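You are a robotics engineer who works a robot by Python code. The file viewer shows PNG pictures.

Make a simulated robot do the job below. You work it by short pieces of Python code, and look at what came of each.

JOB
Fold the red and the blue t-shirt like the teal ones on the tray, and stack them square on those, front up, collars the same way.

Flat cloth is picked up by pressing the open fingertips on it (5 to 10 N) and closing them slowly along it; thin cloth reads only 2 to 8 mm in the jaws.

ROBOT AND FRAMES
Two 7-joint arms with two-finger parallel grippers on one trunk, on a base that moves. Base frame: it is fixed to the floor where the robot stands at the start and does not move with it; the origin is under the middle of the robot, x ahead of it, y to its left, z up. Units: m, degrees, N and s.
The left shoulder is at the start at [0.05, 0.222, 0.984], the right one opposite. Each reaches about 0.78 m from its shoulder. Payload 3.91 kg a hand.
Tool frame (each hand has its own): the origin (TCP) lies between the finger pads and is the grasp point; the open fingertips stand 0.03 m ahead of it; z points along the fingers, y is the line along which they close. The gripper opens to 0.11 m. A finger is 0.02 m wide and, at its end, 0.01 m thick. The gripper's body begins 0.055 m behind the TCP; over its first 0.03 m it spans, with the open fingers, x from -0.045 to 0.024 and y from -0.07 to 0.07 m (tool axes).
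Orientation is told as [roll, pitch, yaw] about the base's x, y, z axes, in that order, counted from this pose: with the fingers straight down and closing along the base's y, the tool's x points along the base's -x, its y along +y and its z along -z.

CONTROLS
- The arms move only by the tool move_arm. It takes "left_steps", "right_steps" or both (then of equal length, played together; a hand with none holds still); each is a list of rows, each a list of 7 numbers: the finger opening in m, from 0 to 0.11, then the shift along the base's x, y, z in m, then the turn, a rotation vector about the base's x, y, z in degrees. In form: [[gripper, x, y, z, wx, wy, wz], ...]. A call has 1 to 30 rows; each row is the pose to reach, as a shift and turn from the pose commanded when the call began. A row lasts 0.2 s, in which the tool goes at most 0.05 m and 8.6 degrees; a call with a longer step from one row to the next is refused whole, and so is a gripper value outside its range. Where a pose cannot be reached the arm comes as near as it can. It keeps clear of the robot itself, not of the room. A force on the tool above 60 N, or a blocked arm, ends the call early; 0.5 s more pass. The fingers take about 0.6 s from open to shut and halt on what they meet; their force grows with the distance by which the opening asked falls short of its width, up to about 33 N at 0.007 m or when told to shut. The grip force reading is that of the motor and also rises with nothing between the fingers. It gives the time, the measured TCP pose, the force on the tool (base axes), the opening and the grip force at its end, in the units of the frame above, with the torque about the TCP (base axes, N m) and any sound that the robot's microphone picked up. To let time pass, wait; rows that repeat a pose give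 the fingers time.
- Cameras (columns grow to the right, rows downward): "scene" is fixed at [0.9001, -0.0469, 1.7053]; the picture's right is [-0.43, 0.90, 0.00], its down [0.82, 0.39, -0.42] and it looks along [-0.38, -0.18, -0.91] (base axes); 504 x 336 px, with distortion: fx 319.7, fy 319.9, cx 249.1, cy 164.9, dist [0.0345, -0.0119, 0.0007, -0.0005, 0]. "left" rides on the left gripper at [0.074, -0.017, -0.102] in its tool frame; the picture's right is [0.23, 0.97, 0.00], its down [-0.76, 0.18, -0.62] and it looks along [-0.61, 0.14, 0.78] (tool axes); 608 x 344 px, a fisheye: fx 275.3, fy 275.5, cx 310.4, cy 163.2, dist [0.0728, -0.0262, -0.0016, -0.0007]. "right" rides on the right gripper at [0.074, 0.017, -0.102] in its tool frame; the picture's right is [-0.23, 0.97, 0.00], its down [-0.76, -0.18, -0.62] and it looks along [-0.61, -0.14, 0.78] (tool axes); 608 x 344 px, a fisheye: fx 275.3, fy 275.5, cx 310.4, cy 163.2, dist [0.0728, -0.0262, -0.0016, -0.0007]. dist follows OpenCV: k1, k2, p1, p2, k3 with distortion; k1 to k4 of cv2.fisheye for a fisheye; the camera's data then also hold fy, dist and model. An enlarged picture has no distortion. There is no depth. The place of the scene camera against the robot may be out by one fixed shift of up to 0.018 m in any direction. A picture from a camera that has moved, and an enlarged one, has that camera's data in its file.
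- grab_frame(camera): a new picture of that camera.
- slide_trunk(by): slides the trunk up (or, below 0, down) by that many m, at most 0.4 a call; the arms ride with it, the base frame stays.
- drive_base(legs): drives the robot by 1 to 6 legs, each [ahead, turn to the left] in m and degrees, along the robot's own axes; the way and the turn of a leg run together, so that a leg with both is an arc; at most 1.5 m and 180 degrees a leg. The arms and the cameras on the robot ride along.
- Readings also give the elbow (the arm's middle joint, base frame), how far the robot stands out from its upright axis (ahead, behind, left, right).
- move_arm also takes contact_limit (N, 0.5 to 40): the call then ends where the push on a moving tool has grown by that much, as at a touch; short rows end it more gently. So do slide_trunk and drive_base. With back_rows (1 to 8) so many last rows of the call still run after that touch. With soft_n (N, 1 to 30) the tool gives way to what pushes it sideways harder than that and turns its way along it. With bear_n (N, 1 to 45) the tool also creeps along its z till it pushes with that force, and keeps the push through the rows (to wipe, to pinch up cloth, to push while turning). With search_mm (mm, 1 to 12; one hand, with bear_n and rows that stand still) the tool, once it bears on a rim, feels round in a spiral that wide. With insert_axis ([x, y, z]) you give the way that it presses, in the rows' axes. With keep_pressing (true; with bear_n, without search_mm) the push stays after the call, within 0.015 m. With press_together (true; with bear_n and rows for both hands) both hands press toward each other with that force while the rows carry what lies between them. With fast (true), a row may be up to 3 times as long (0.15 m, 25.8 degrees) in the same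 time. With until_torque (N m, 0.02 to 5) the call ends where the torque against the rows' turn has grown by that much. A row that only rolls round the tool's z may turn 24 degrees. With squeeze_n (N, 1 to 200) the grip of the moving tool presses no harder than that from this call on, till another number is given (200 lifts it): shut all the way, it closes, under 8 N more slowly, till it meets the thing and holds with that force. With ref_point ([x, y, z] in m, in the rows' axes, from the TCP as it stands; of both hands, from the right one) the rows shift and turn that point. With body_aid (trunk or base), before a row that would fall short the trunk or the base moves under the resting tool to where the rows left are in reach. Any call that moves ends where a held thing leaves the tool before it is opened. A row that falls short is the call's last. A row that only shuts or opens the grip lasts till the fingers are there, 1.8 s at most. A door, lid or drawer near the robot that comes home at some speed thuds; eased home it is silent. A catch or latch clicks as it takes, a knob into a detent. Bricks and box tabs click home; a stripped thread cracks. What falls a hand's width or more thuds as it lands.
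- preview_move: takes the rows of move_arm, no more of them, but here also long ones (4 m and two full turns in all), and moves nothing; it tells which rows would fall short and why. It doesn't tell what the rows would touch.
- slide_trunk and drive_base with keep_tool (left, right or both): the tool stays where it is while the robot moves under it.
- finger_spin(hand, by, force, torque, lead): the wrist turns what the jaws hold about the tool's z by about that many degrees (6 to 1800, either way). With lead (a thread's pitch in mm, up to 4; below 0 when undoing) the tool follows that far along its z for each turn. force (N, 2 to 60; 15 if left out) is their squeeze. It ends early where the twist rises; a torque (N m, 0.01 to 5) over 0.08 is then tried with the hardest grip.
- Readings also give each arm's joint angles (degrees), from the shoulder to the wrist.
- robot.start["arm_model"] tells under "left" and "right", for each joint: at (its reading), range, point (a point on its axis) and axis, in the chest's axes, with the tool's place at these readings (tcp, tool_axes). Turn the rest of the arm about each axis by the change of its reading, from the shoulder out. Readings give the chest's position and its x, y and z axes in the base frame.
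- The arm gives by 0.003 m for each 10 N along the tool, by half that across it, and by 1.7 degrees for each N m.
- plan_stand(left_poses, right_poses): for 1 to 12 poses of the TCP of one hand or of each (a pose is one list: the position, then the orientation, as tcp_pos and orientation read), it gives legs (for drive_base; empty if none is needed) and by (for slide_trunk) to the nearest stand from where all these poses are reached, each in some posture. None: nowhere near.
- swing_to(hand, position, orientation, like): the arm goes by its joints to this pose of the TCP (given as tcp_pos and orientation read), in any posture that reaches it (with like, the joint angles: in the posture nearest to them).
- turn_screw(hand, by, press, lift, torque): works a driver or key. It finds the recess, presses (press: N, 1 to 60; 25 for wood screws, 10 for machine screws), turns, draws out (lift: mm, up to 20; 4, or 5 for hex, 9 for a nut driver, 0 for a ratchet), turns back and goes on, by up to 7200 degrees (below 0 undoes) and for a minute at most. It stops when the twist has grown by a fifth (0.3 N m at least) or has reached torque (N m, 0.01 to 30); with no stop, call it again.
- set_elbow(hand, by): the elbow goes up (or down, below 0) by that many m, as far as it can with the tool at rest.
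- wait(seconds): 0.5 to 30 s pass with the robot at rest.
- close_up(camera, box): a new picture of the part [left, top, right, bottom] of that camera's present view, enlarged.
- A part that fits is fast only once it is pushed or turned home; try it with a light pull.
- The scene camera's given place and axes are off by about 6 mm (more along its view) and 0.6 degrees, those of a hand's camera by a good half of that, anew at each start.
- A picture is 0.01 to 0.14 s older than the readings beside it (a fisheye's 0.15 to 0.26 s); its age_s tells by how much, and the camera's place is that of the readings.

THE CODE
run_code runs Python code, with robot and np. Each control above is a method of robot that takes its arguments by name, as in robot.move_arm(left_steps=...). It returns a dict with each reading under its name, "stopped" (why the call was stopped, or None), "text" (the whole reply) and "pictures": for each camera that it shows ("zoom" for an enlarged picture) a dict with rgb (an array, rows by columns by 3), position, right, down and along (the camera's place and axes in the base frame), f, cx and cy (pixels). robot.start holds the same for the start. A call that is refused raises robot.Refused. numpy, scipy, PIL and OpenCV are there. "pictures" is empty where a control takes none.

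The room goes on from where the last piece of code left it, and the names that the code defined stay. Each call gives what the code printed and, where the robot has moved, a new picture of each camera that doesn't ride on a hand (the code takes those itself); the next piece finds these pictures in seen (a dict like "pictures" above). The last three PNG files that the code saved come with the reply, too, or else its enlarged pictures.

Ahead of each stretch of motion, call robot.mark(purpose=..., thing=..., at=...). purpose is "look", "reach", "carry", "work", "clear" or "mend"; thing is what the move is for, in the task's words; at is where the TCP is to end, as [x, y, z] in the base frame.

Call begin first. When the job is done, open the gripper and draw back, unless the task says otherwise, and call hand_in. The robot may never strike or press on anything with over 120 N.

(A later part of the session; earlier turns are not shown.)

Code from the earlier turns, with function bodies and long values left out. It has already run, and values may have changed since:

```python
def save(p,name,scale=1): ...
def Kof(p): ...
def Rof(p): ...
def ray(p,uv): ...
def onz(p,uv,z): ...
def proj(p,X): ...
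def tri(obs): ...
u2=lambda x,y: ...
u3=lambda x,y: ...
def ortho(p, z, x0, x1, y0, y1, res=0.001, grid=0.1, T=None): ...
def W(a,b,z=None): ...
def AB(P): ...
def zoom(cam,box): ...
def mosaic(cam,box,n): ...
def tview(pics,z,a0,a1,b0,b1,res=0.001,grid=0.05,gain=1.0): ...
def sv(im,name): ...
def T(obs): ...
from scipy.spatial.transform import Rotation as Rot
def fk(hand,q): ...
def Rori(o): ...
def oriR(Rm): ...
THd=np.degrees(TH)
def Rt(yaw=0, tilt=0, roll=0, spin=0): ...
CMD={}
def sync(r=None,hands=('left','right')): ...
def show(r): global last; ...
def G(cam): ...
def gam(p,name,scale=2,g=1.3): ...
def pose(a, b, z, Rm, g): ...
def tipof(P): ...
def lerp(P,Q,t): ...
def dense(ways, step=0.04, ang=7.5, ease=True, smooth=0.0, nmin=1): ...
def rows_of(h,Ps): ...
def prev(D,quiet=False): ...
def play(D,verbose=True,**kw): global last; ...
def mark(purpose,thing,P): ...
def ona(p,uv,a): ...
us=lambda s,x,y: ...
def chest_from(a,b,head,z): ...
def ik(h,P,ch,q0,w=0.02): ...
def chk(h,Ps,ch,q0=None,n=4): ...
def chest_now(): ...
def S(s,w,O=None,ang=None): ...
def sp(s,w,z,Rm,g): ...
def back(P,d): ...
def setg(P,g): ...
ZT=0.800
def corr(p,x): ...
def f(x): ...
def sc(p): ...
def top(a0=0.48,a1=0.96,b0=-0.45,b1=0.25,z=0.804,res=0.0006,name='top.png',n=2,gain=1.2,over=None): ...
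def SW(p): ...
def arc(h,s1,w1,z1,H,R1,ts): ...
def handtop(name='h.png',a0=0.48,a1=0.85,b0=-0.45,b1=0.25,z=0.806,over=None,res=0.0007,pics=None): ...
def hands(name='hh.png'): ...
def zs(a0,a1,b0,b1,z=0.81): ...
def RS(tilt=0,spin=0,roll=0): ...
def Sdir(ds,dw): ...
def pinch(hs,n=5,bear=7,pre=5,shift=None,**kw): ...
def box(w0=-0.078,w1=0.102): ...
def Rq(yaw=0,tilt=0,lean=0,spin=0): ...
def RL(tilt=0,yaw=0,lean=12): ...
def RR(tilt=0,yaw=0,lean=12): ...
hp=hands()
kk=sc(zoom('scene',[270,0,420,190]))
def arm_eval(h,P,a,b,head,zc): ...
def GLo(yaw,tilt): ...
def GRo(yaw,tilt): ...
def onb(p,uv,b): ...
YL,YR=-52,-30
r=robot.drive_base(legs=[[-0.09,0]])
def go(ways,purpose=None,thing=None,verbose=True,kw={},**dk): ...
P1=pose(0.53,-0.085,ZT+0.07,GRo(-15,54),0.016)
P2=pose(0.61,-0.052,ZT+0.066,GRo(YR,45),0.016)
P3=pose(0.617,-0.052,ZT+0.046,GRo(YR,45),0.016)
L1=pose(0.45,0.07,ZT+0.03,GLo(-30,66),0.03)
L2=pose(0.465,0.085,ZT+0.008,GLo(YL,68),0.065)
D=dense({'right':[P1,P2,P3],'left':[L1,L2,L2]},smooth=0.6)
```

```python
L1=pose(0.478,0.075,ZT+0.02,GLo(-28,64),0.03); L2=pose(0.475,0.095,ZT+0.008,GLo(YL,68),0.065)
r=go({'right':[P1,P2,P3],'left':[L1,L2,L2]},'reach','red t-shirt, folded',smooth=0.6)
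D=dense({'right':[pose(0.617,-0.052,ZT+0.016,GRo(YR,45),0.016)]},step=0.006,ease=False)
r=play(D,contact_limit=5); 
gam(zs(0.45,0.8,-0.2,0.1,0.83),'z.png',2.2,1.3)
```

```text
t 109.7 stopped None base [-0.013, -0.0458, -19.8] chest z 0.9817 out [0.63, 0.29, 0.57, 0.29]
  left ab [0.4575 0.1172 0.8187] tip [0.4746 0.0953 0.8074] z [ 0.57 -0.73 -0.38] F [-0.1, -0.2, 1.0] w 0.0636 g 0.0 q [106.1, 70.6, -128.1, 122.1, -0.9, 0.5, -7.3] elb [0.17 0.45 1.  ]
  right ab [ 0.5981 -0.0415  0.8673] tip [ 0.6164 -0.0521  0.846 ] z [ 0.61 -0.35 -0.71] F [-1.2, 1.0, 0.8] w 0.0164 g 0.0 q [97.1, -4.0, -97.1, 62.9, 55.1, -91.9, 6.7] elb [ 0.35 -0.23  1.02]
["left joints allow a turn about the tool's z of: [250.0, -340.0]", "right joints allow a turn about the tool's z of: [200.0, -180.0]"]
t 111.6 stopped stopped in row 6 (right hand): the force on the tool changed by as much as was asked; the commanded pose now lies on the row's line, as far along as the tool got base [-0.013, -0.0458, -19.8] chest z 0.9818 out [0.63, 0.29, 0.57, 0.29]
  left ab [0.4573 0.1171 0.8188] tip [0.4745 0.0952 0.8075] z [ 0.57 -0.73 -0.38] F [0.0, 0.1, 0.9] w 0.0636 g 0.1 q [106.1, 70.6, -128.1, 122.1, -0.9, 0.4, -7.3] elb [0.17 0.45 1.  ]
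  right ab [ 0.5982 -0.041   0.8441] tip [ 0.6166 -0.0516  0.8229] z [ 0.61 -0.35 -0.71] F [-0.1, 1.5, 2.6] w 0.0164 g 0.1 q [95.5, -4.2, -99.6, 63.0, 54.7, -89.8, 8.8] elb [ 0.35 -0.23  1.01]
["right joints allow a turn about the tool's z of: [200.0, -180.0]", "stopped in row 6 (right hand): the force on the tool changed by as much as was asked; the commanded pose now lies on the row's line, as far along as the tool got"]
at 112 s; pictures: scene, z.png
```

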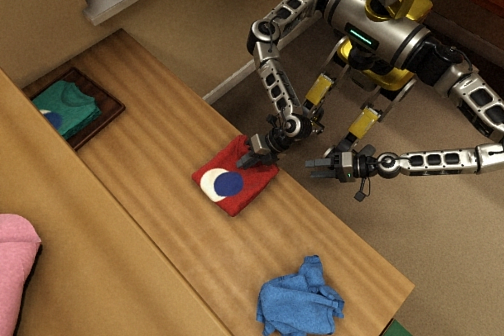

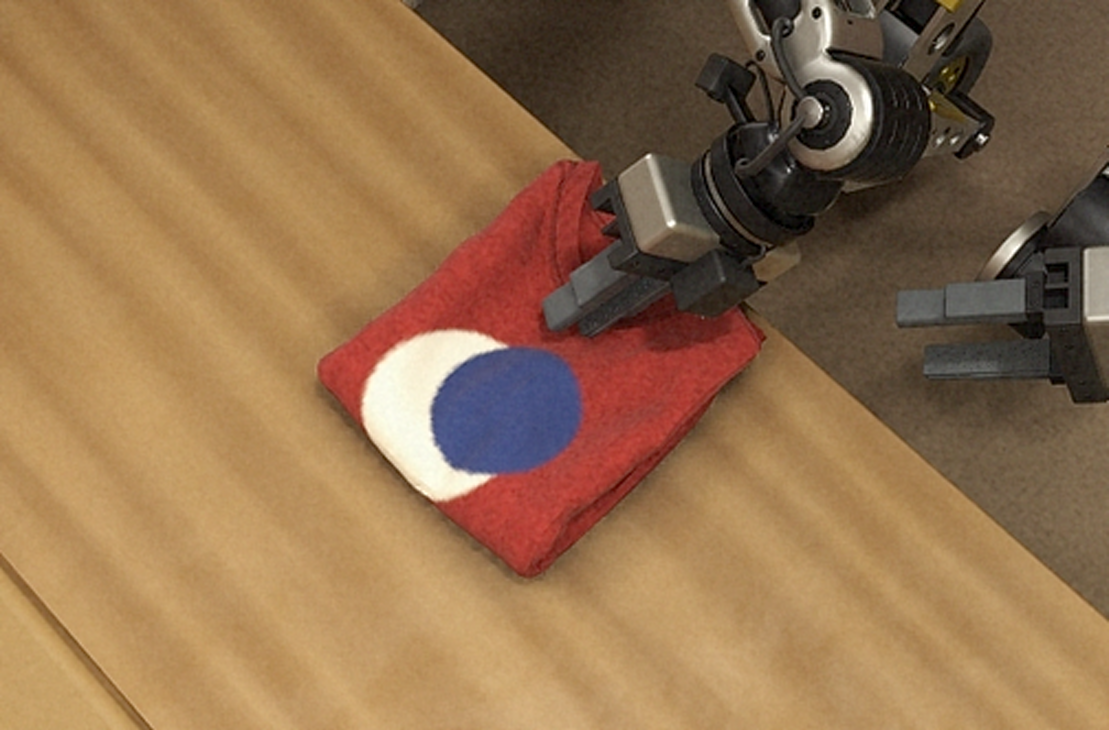

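```python
CMD['right']=setg(CMD['right'],0.016)
r=go({'right':[pose(0.6166,-0.0516,0.8217,GRo(YR,45),0.016),pose(0.567,-0.0516,0.8217,GRo(YR,45),0.016)]},'carry','red t-shirt, slide to the table edge',step=0.012)
hp=hands(); _=top(a0=0.42,a1=0.80,b0=-0.25,b1=0.15,z=0.82,res=0.0005)
```

```text
t 116.5 stopped None base [-0.013, -0.0458, -19.8] chest z 0.9818 out [0.58, 0.29, 0.57, 0.29]
  left ab [0.4573 0.1171 0.8188] tip [0.4745 0.0952 0.8075] z [ 0.57 -0.73 -0.38] F [0.0, 0.2, 0.8] w 0.0636 g 0.0 q [106.1, 70.6, -128.1, 122.1, -0.9, 0.4, -7.3] elb [0.17 0.45 1.  ]
  right ab [ 0.5497 -0.0415  0.8432] tip [ 0.5682 -0.0521  0.8221] z [ 0.62 -0.35 -0.7 ] F [2.3, -0.8, 4.2] w 0.016 g 0.1 q [96.0, -0.2, -98.6, 78.0, 54.5, -96.8, 17.2] elb [ 0.35 -0.25  1.01]
["right joints allow a turn about the tool's z of: [200.0, -190.0]"]
at 116 s; pictures: scene, hh.png, top.png
```

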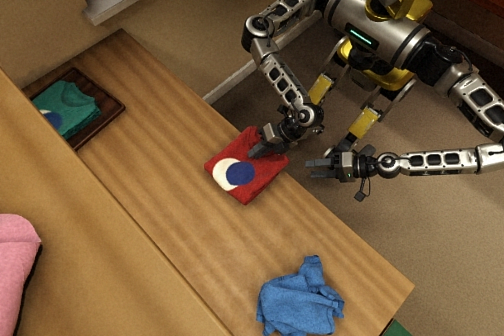

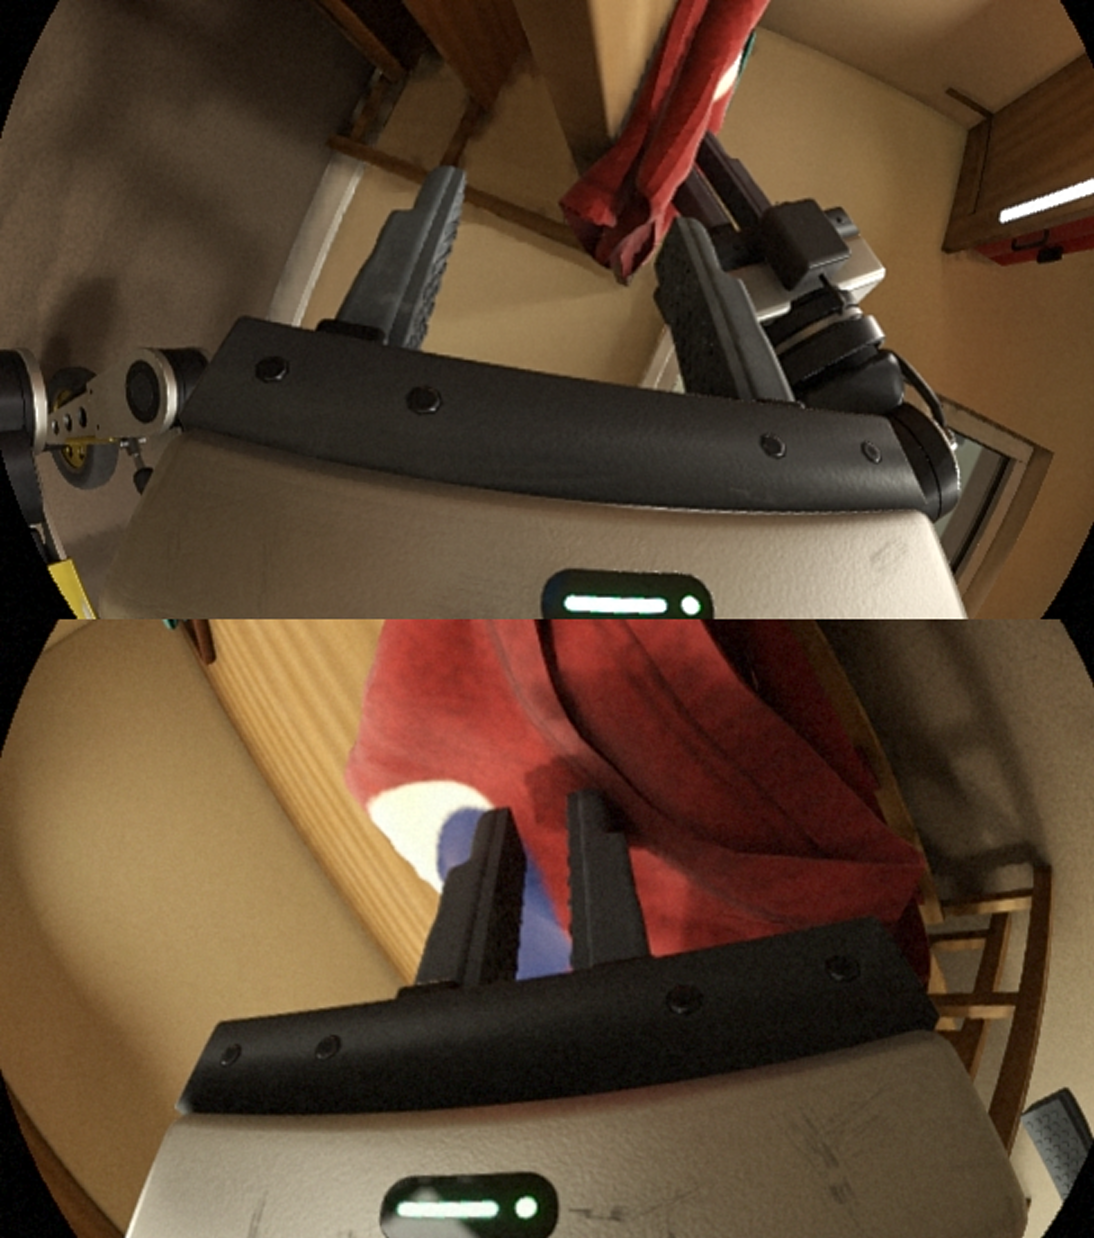

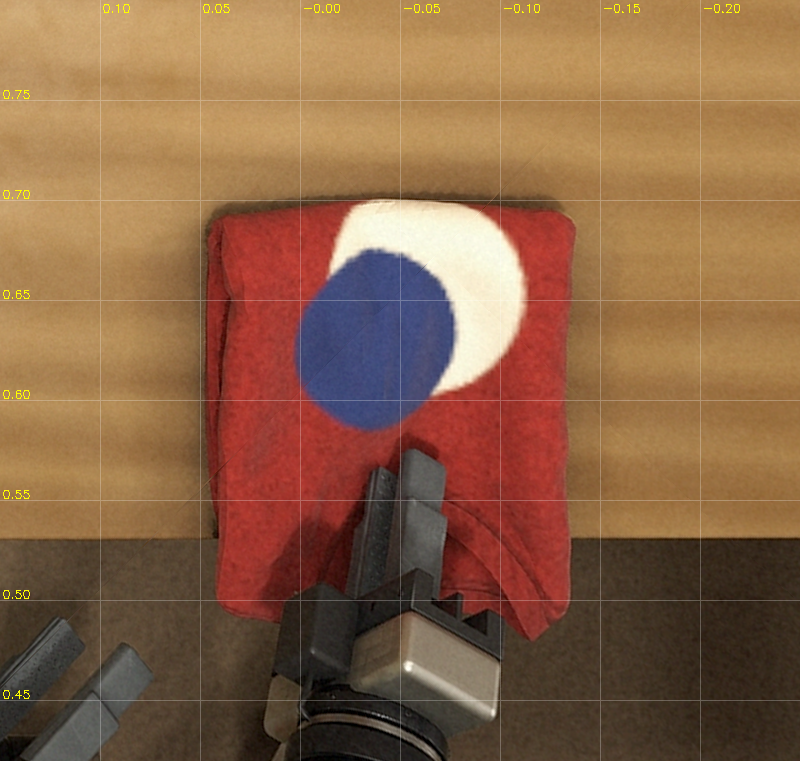

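```python
zg=ZT+0.003
WR=[pose(0.562,-0.052,ZT+0.05,GRo(YR,48),0.02),pose(0.475,-0.075,ZT+0.055,GRo(YR,60),0.06),pose(0.455,-0.08,zg+0.012,GRo(YR,68),0.072),pose(0.47,-0.085,zg,GRo(YR,68),0.072),pose(0.516,-0.108,zg,GRo(YR,68),0.072)]
L3=pose(0.475,0.07,zg,GLo(YL,68),0.072)
WL=[CMD['left'],CMD['left'],lerp(CMD['left'],L3,0.5),L3,pose(0.514,0.012,zg,GLo(YL,68),0.072)]
r=go({'right':WR,'left':WL},'reach','red t-shirt, folded, both shoulders',step=0.03,smooth=0.4)
hp=hands(); gam(zs(0.42,0.7,-0.2,0.1,0.81),'z.png',2.2,1.3)
```

```text
t 118.9 stopped None base [-0.013, -0.0458, -19.8] chest z 0.9814 out [0.53, 0.29, 0.52, 0.29]
  left ab [0.4969 0.0341 0.8136] tip [0.514  0.0123 0.8023] z [ 0.57 -0.73 -0.38] F [0.1, 0.2, -0.9] w 0.0714 g 0.1 q [95.4, 52.9, -116.2, 115.2, 1.1, -10.3, -3.6] elb [0.25 0.4  0.99]
  right ab [ 0.4923 -0.0945  0.8136] tip [ 0.5163 -0.1084  0.8023] z [ 0.8  -0.46 -0.38] F [0.1, 1.5, -1.1] w 0.0718 g 0.0 q [109.9, -4.9, -127.9, 101.9, 55.0, -98.1, 50.6] elb [ 0.34 -0.23  1.07]
["left joints allow a turn about the tool's z of: [240.0, -300.0]", "right joints allow a turn about the tool's z of: [140.0, -150.0]"]
at 119 s; pictures: scene, hh.png, z.png
```

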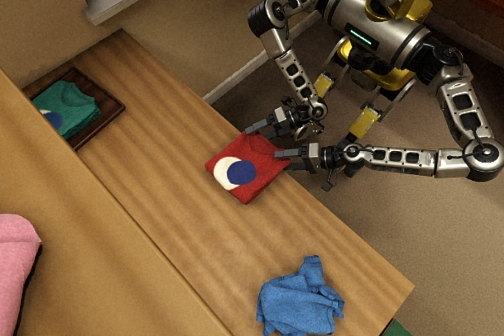

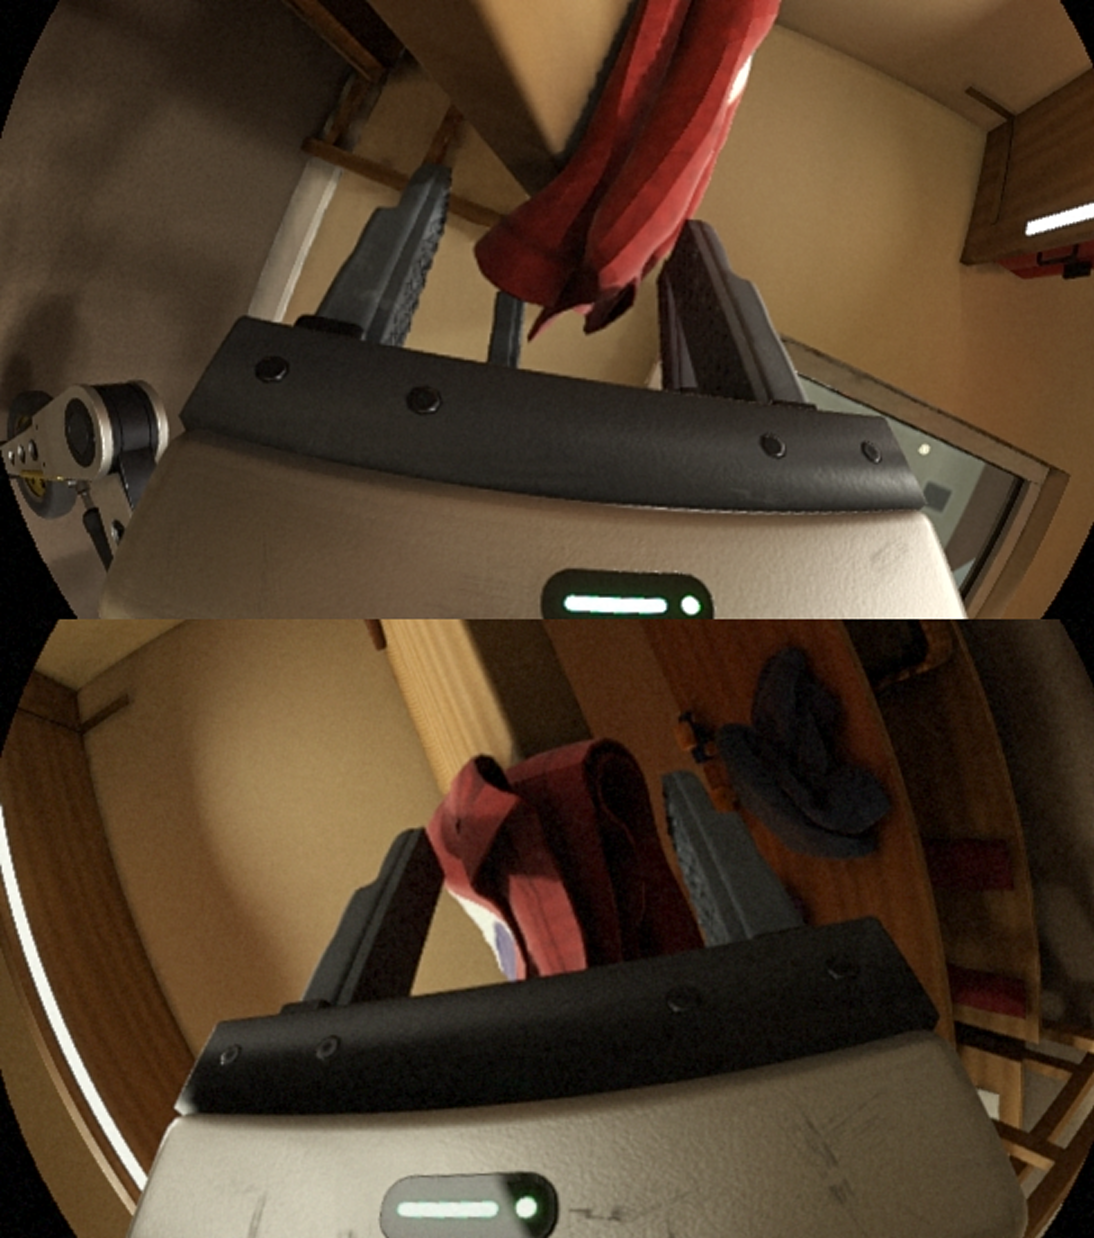

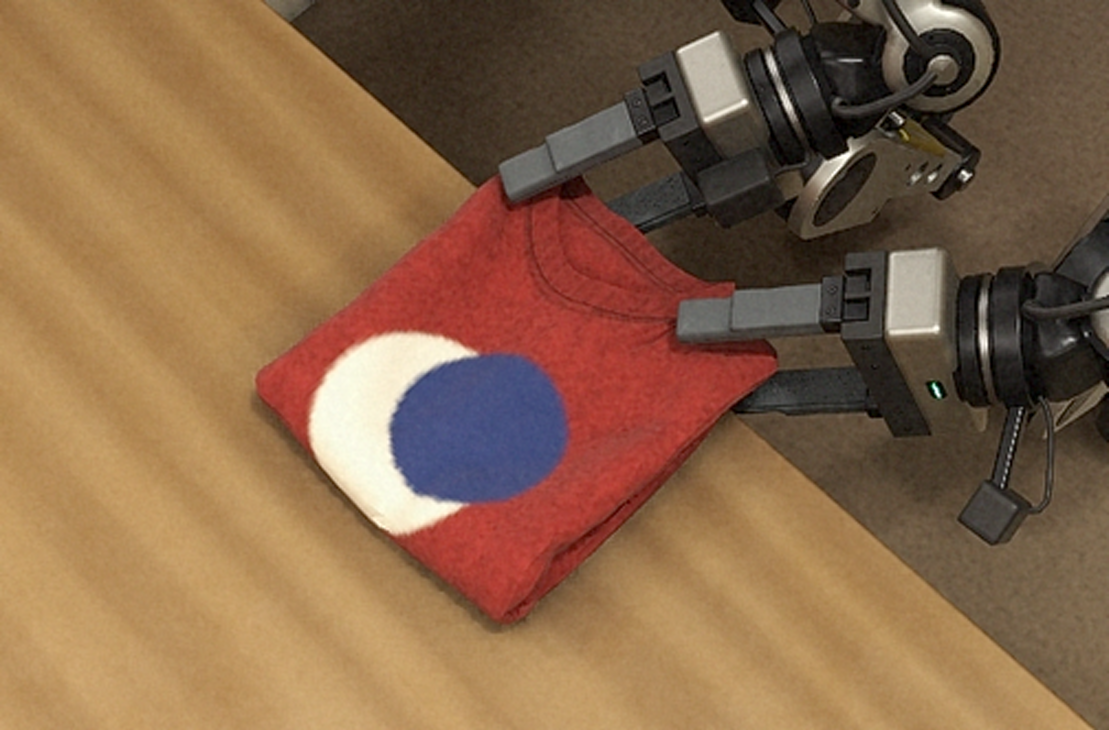

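```python
def eg(h,a,b,z,g): return pose(a,b,z,GLo(YL,68) if h=='left' else GRo(YR,68),g)
D={'left':[eg('left',0.521,0.011,zg+0.001,0.072),eg('left',0.521,0.011,zg+0.004,0.06),eg('left',0.519,0.011,zg+0.007,0.046),eg('left',0.517,0.012,zg+0.009,0.032),eg('left',0.516,0.012,zg+0.011,0.018),eg('left',0.516,0.012,zg+0.011,0)],
   'right':[eg('right',0.526,-0.109,zg+0.001,0.072),eg('right',0.525,-0.109,zg+0.004,0.06),eg('right',0.523,-0.108,zg+0.007,0.046),eg('right',0.521,-0.108,zg+0.009,0.032),eg('right',0.519,-0.108,zg+0.011,0.018),eg('right',0.519,-0.108,zg+0.011,0)]}
for h in D: D[h].append(D[h][-1])
prev(D); r=play(D)
hp=hands(); _=top(a0=0.42,a1=0.80,b0=-0.25,b1=0.15,z=0.82,res=0.0005)
```

```text
7 rows: every row is in reach
t 125.4 stopped None base [-0.013, -0.0458, -19.8] chest z 0.9814 out [0.52, 0.29, 0.52, 0.29]
  left ab [0.4992 0.0339 0.8244] tip [0.5163 0.012  0.8131] z [ 0.57 -0.73 -0.38] F [-1.6, 0.1, 0.2] w 0.0086 g 4.8 q [98.7, 52.5, -117.9, 115.4, 3.1, -9.9, -3.4] elb [0.25 0.4  1.  ]
  right ab [ 0.4951 -0.0941  0.824 ] tip [ 0.5192 -0.108   0.8128] z [ 0.8  -0.46 -0.37] F [3.1, 2.3, -1.2] w 0.0086 g 24.8 q [110.9, -4.3, -126.9, 101.9, 55.3, -98.2, 49.3] elb [ 0.33 -0.23  1.08]
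["left joints allow a turn about the tool's z of: [240.0, -300.0]", "right joints allow a turn about the tool's z of: [140.0, -160.0]"]
at 125 s; pictures: scene, hh.png, top.png
```

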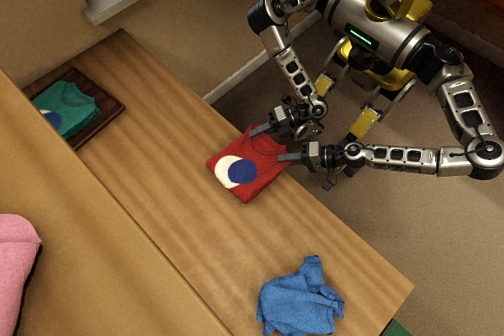

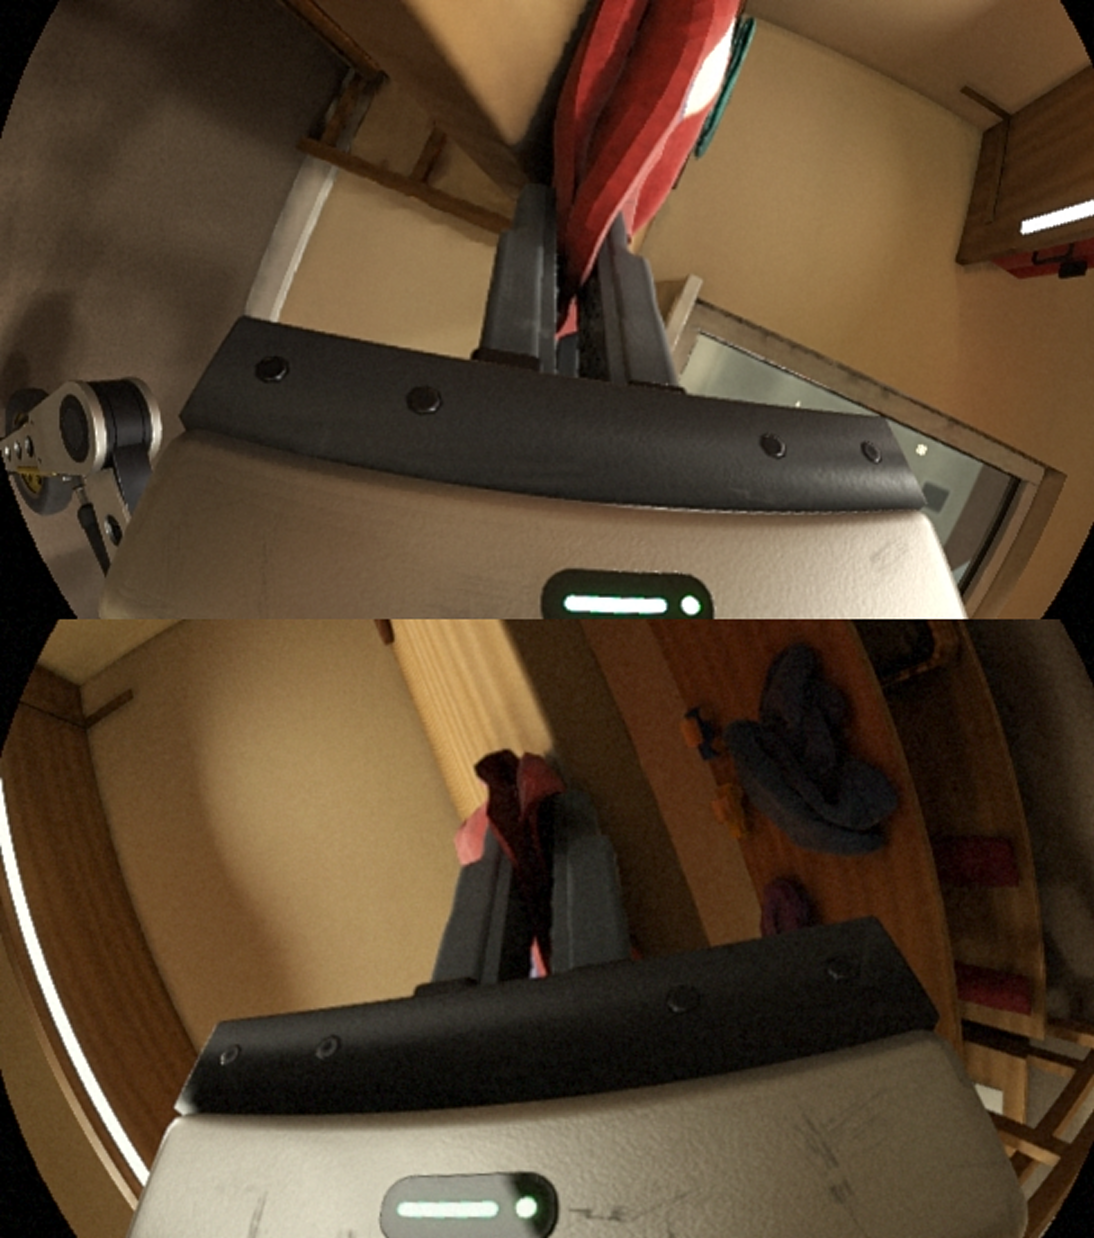

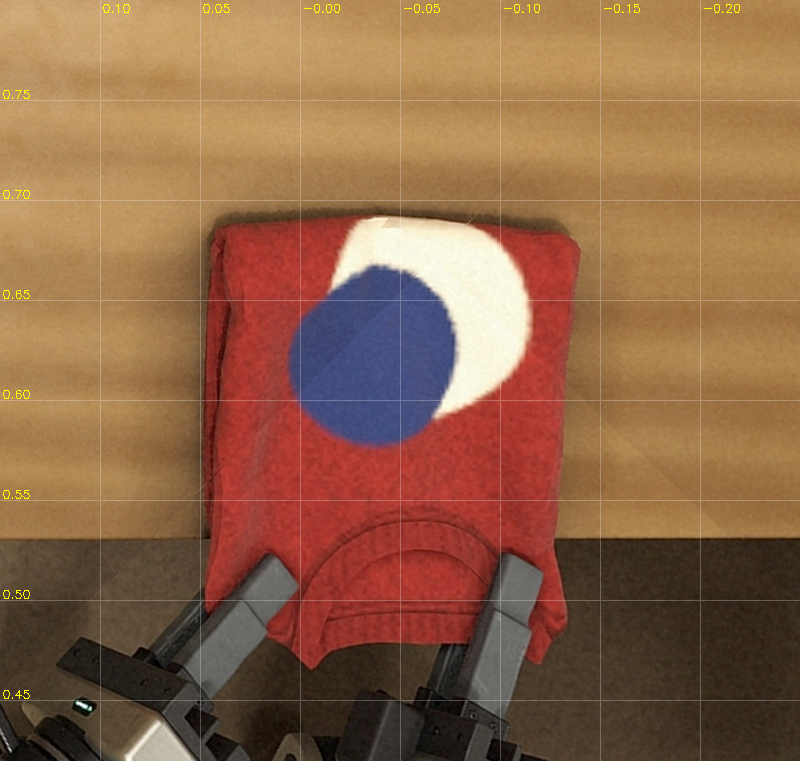

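```python
def setgrip():
    global GM,GP
    GP={h:CMD[h] for h in CMD}; GM=(GP['left'][0]+0.03*GP['left'][1][:,2]+GP['right'][0]+0.03*GP['right'][1][:,2])/2
def both(a,b,z,yaw=0,pitch=0,g=0):
    Rm=(Rot.from_euler('z',THd+yaw,degrees=True)*Rot.from_euler('y',pitch,degrees=True)*Rot.from_euler('z',-THd,degrees=True)).as_matrix()
    return {h:(W(a,b,z)+Rm@(GP[h][0]-GM),Rm@GP[h][1],g) for h in GP}
def ways(*Bs): return {h:[B[h] for B in Bs] for h in Bs[0]}
setgrip(); print(AB(GM))
r=go(ways(both(0.54,-0.048,0.88),both(0.61,-0.05,0.98,8),both(0.66,-0.055,1.045,24),both(0.67,-0.06,1.06,42)),'carry','red t-shirt, folded',step=0.035,ang=6,smooth=0.8)
hp=hands(); gam(zs(0.5,0.85,-0.25,0.1,0.97),'z.png',2.2,1.3)
```

```text
[ 0.5175 -0.048   0.814 ]
t 128.5 stopped None base [-0.013, -0.0458, -19.8] chest z 0.9816 out [0.72, 0.29, 0.32, 0.37]
  left ab [ 0.6007 -0.0121  1.0705] tip [ 0.6281 -0.0167  1.0592] z [ 0.91 -0.15 -0.38] F [1.3, -1.6, -2.5] w 0.0086 g 4.7 q [147.3, 9.1, -137.5, 92.0, 71.0, -33.7, 2.5] elb [0.23 0.21 1.22]
  right ab [ 0.6843 -0.1093  1.07  ] tip [ 0.7115 -0.1035  1.0587] z [ 0.91  0.19 -0.38] F [-2.6, 0.2, -2.5] w 0.0086 g 24.2 q [122.9, 17.7, -113.7, 70.7, 68.9, -39.7, -28.4] elb [ 0.3  -0.34  1.13]
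["left joints allow a turn about the tool's z of: [180.0, -260.0]", "right joints allow a turn about the tool's z of: [270.0, -150.0]"]
at 130 s; pictures: scene, hh.png, z.png
```

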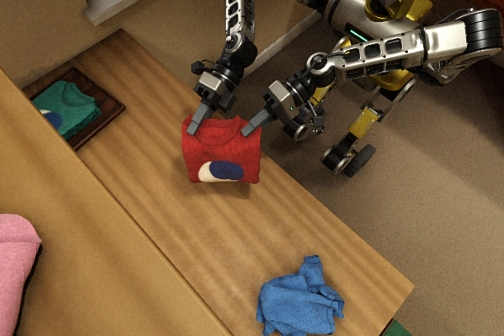

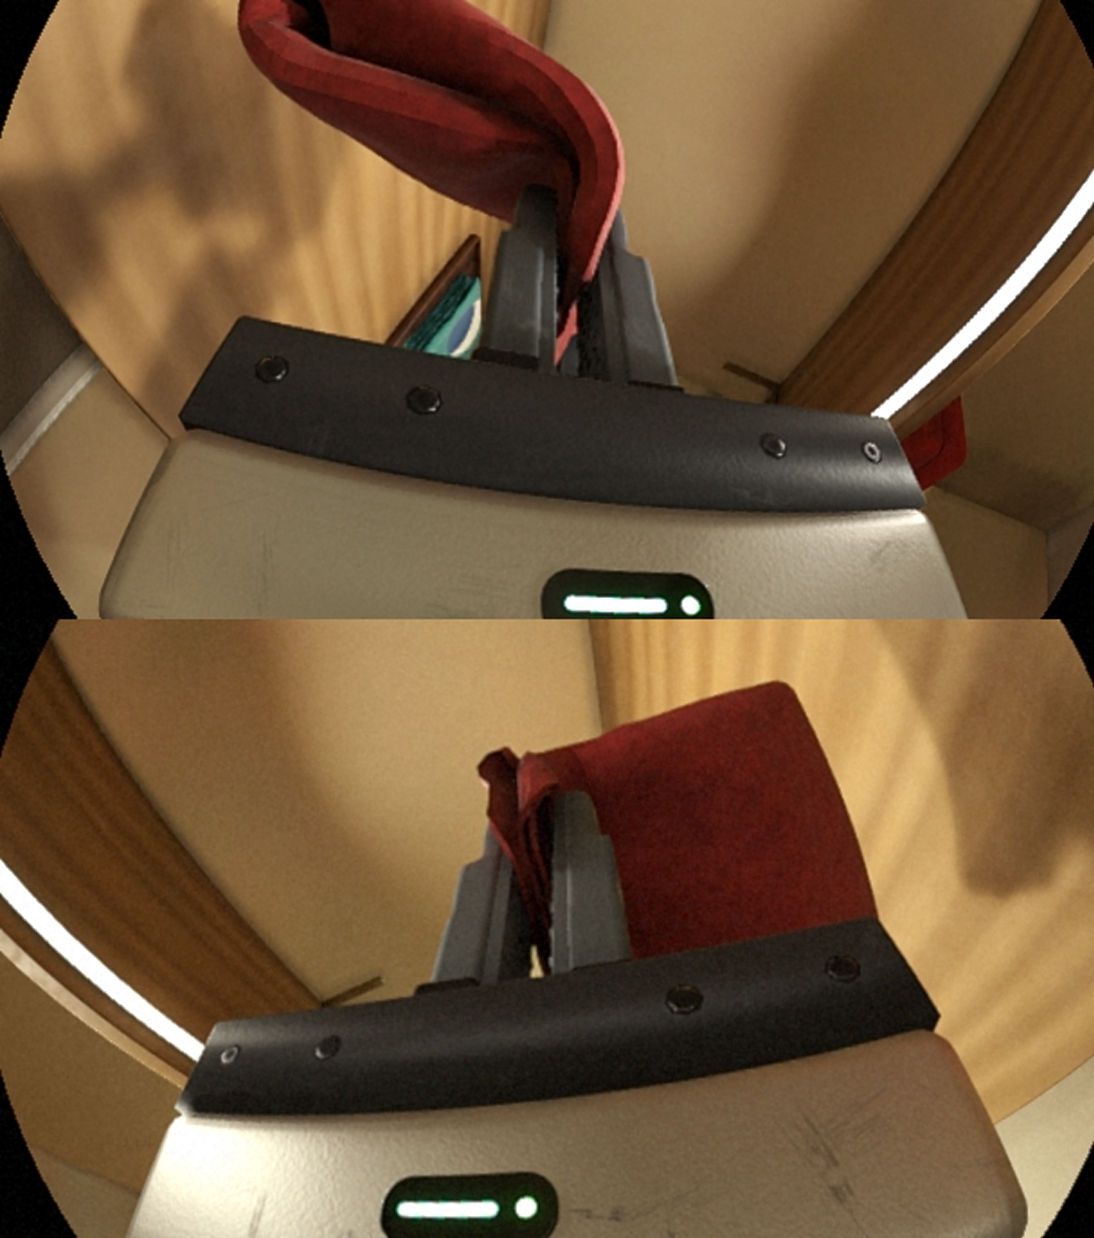

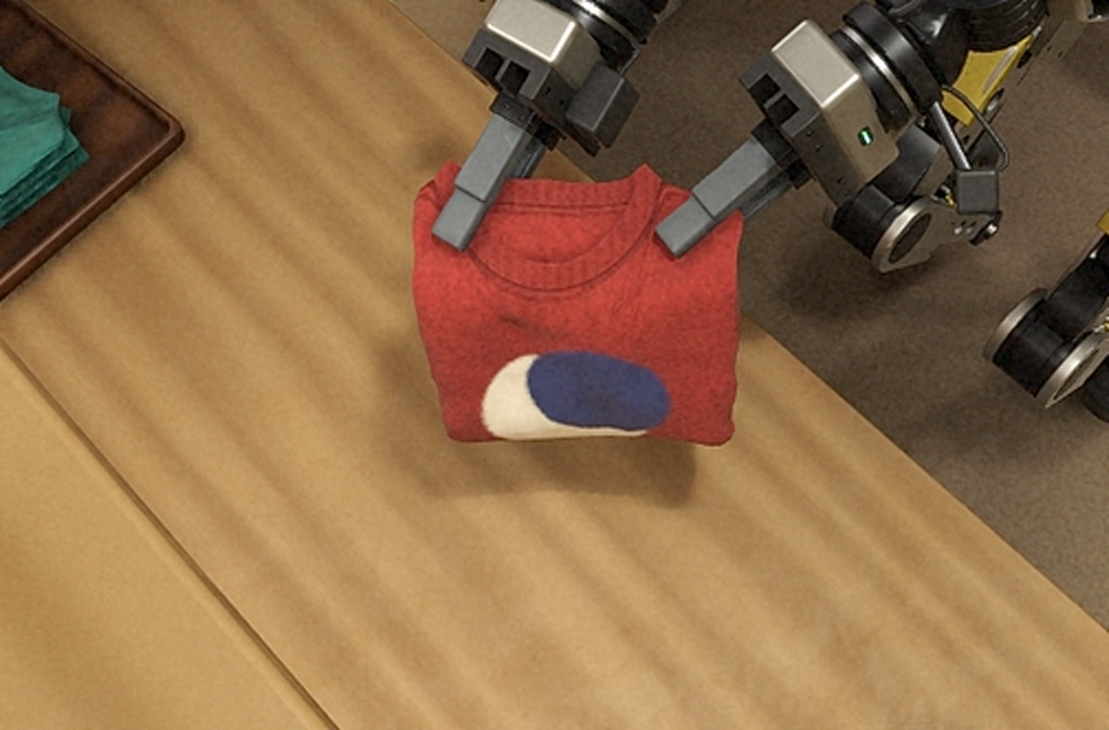

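```python
zz=zs(0.5,0.85,-0.25,0.1,0.97)
def rel(X,M,yaw):
    d=X-np.array(M); t=np.radians(yaw); return np.array([d[0]*np.cos(t)+d[1]*np.sin(t),-d[0]*np.sin(t)+d[1]*np.cos(t),d[2]]).round(3)
X,e=T([(zz,us(2.2,452,440)),(hp[1],us(1.8,785,683-619))]); print(X,e,rel(X,(0.67,-0.06,1.06),42))
X,e=T([(zz,us(2.2,728,443)),(hp[0],us(1.8,242,10))]); print(X,e,rel(X,(0.67,-0.06,1.06),42))
robot.mark(purpose='carry',thing='red t-shirt, folded, to the tray',at=[float(v) for v in W(0.88,-0.63,1.07)])
r=robot.drive_base(legs=[[0.10,-14],[0.29,-21]]); show(r); sync(r)
print(AB(np.r_[r['robot x, y, heading'][:2],0]))
hp=hands(); gam(zs(0.7,0.95,-0.8,-0.4,0.95),'z.png',2.2,1.4)
```

```text
[ 0.767 -0.091  0.906] [0.0056, 0.0056] [ 0.051 -0.088 -0.154]
[0.638 0.031 0.908] [0.0114, 0.0114] [ 0.037  0.089 -0.152]
t 137.2 stopped stopped in leg 2: the robot was blocked (the scanner: something stands in the base's way); the commanded pose is now the measured one base [0.278, -0.2718, -52.7] chest z 0.9816 out [0.72, 0.29, 0.32, 0.37]
  left ab [ 0.8689 -0.4657  1.0707] tip [ 0.8893 -0.4846  1.0595] z [ 0.68 -0.63 -0.37] F [-1.8, -0.2, -0.5] w 0.0086 g 4.0 q [147.3, 9.2, -137.4, 92.0, 70.9, -33.6, 2.4] elb [ 0.68 -0.08  1.22]
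  right ab [ 0.8849 -0.5934  1.0698] tip [ 0.9108 -0.6035  1.0585] z [ 0.86 -0.34 -0.38] F [-0.6, 1.1, -2.2] w 0.0086 g 24.4 q [122.8, 17.7, -113.6, 70.7, 68.8, -39.8, -28.6] elb [ 0.44 -0.58  1.13]
[ 0.35295397 -0.16304213  0.        ]
at 137 s; pictures: scene, hh.png, z.png
```

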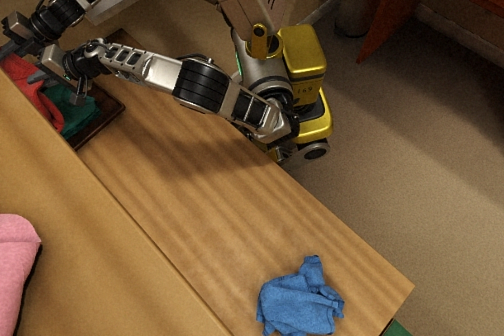

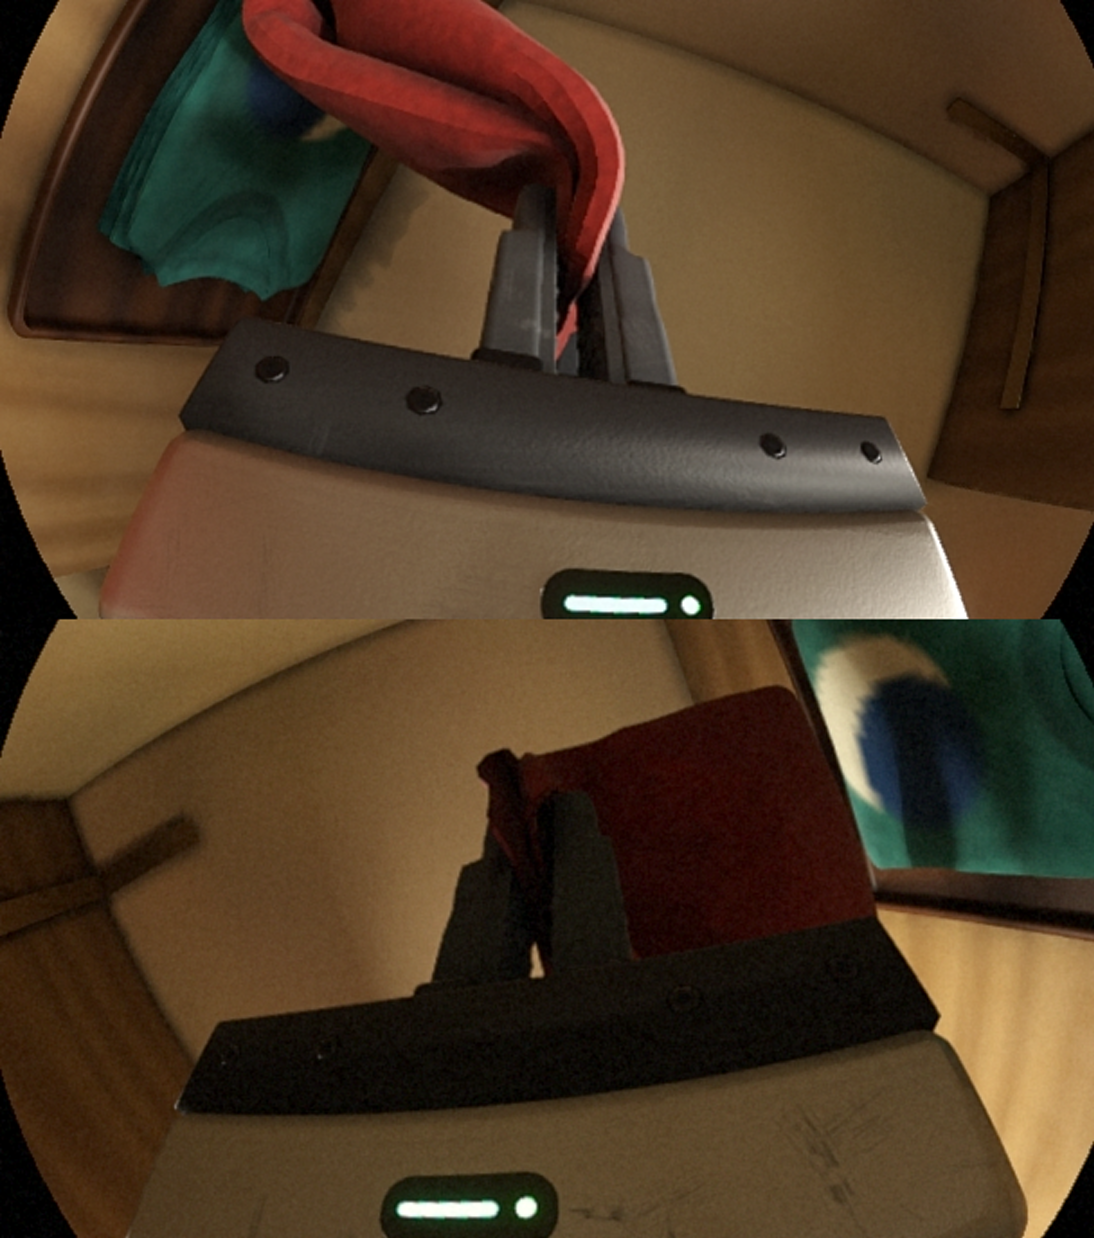

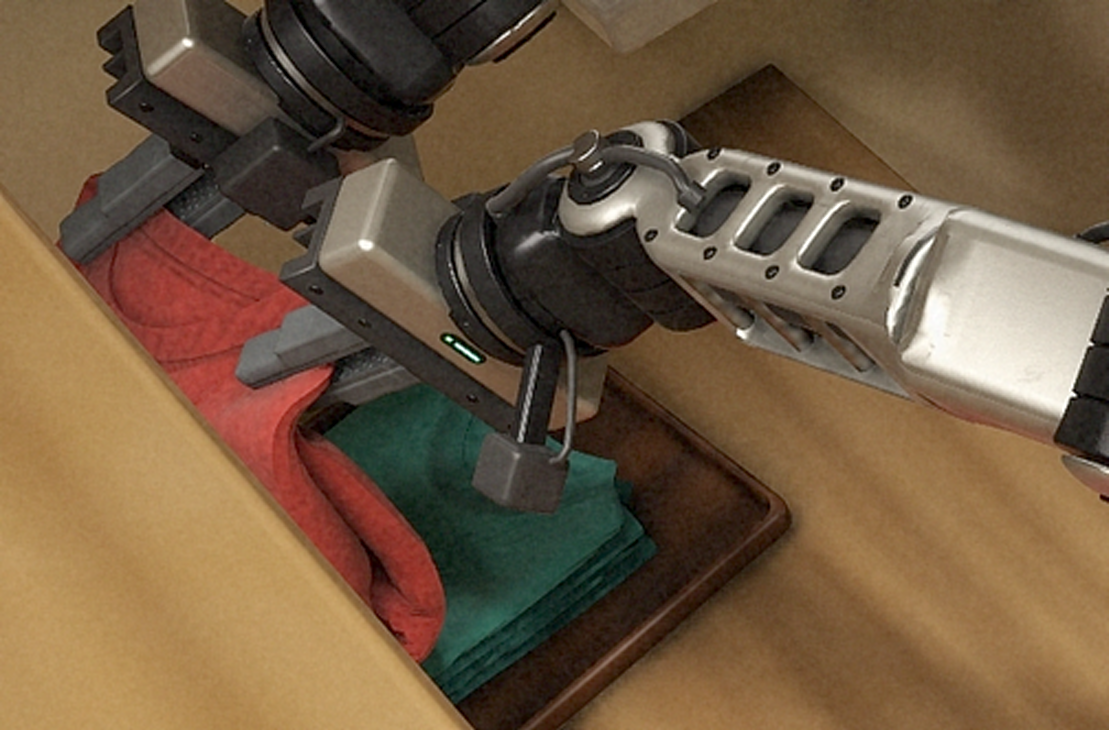

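```python
for h in CMD: CMD[h]=setg(CMD[h],0)
def rect(a,b,yaw,L=0.218,Wd=0.18):
    t=np.radians(yaw); u=np.array([np.cos(t),np.sin(t)]); v=np.array([-np.sin(t),np.cos(t)]); o=np.array([a,b])
    return [[o+v*Wd/2,o+v*Wd/2+u*L,o-v*Wd/2+u*L,o-v*Wd/2,o+v*Wd/2]]
handtop(a0=0.72,a1=1.08,b0=-0.78,b1=-0.40,pics=hp,z=0.838,res=0.0007,over=rect(0.789,-0.606,6))
def lay(M,yaw,z0,r=0.158,angs=(74,60,45,30,18,9)):
    t=np.radians(yaw-1); u=np.array([np.cos(t),np.sin(t)]); C=np.array(M)+u*r*np.cos(np.radians(angs[-1]))
    return [both(*(C-u*r*np.cos(np.radians(q))),z0+r*np.sin(np.radians(q)),yaw) for q in angs]
Bs=lay((0.840,-0.605),7,0.842)
print([tipof(B['right']).round(3) for B in Bs])
pre=both(0.953,-0.593,1.03,7)
D=dense(ways(pre,*Bs),step=0.025,smooth=0.5); prev(D)
ch=chest_now(); chk('right',[B['right'] for B in [pre]+Bs],ch); chk('left',[B['left'] for B in [pre]+Bs],ch)
```

```text
[array([ 0.961, -0.653,  0.994]), array([ 0.925, -0.656,  0.979]), array([ 0.893, -0.66 ,  0.954]), array([ 0.868, -0.662,  0.921]), array([ 0.855, -0.664,  0.891]), array([ 0.849, -0.664,  0.867])]
13 rows: every row is in reach
  right [ 0.962 -0.652  1.03 ] err 0.0mm 0.0deg [ 112.    9. -111.   46.   76.  -34.  -45.] elb [ 0.49 -0.56  1.09] wr [ 0.77 -0.57  1.11]
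  right [ 0.961 -0.653  0.994] err 0.0mm 0.0deg [ 110.   11. -114.   51.   69.  -32.  -36.] elb [ 0.48 -0.57  1.08] wr [ 0.77 -0.57  1.08]
  right [ 0.925 -0.656  0.979] err 0.0mm 0.0deg [ 113.   20. -115.   66.   58.  -33.  -24.] elb [ 0.45 -0.6   1.08] wr [ 0.74 -0.58  1.06]
  right [ 0.893 -0.66   0.954] err 0.0mm 0.0deg [ 112.   27. -115.   78.   47.  -35.  -15.] elb [ 0.42 -0.62  1.08] wr [ 0.71 -0.58  1.04]
  right [ 0.868 -0.662  0.921] err 0.0mm 0.0deg [ 109.   32. -115.   86.   38.  -37.   -8.] elb [ 0.4  -0.64  1.06] wr [ 0.68 -0.58  1.  ]
  right [ 0.855 -0.664  0.891] err 0.0mm 0.0deg [ 105.   35. -114.   89.   30.  -38.   -4.] elb [ 0.39 -0.65  1.04] wr [ 0.67 -0.58  0.97]
  right [ 0.849 -0.664  0.867] err 0.0mm 0.0deg [ 102.   36. -114.   90.   25.  -39.   -1.] elb [ 0.39 -0.65  1.03] wr [ 0.66 -0.58  0.95]
  left [ 0.944 -0.534  1.03 ] err 0.0mm 0.0deg [ 134.    4. -139.   73.   74.  -27.   -7.] elb [ 0.71 -0.12  1.18] wr [ 0.8  -0.39  1.11]
  left [ 0.943 -0.534  0.994] err 0.0mm 0.0deg [ 131.    5. -139.   76.   62.  -28.    4.] elb [ 0.72 -0.13  1.17] wr [ 0.8  -0.39  1.08]
  left [ 0.908 -0.538  0.979] err 0.0mm 0.0deg [ 132.    4. -136.   83.   55.  -34.   12.] elb [ 0.71 -0.13  1.17] wr [ 0.76 -0.39  1.06]
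  left [ 0.875 -0.541  0.954] err 0.0mm 0.0deg [ 130.    2. -134.   88.   49.  -40.   20.] elb [ 0.71 -0.14  1.16] wr [ 0.73 -0.4   1.04]
  left [ 0.85  -0.544  0.921] err 0.0mm 0.0deg [ 128.    0. -133.   92.   44.  -45.   27.] elb [ 0.71 -0.15  1.15] wr [ 0.71 -0.4   1.  ]
  left [ 0.837 -0.545  0.891] err 0.0mm 0.0deg [ 124.   -1. -133.   93.   39.  -49.   31.] elb [ 0.72 -0.16  1.14] wr [ 0.69 -0.4   0.97]
  left [ 0.831 -0.546  0.867] err 0.0mm 0.0deg [ 121.   -2. -134.   93.   36.  -51.   34.] elb [ 0.72 -0.17  1.12] wr [ 0.69 -0.4   0.95]
at 137 s; pictures: scene, h.png
```

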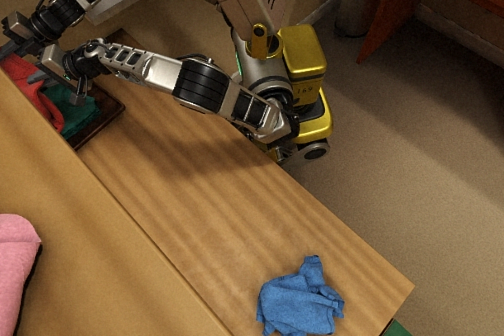

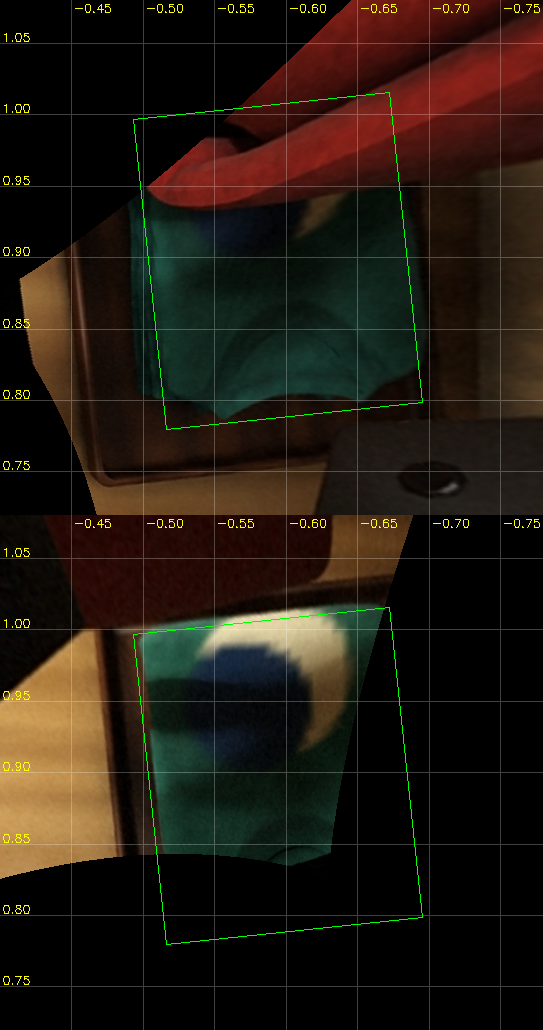

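```python
Bs=lay((0.844,-0.605),7,0.842)
pre=both(0.955,-0.593,1.025,7)
r=go(ways(pre,*Bs[:4]),'carry','red t-shirt, onto the teal stack',step=0.022,smooth=0.4)
hp=hands(); gam(zs(0.7,0.95,-0.8,-0.4,0.87),'z.png',2.2,1.4)
```

```text
t 140.1 stopped None base [0.278, -0.2718, -52.7] chest z 0.9815 out [0.71, 0.29, 0.31, 0.43]
  left ab [ 0.8345 -0.5241  0.9323] tip [ 0.8542 -0.5438  0.9212] z [ 0.66 -0.66 -0.37] F [-0.8, -1.0, -1.1] w 0.0086 g 4.6 q [117.5, 8.3, -120.3, 91.6, 39.5, -53.2, 13.8] elb [ 0.75 -0.13  1.11]
  right ab [ 0.8462 -0.6513  0.9323] tip [ 0.8718 -0.6621  0.9211] z [ 0.86 -0.36 -0.37] F [-1.2, -0.6, 1.2] w 0.0086 g 24.4 q [110.3, 30.6, -116.9, 84.3, 37.9, -35.7, -6.6] elb [ 0.41 -0.63  1.06]
["left joints allow a turn about the tool's z of: [210.0, -240.0]", "right joints allow a turn about the tool's z of: [280.0, -200.0]", 'stops so far: 1']
at 141 s; pictures: scene, hh.png, z.png
```

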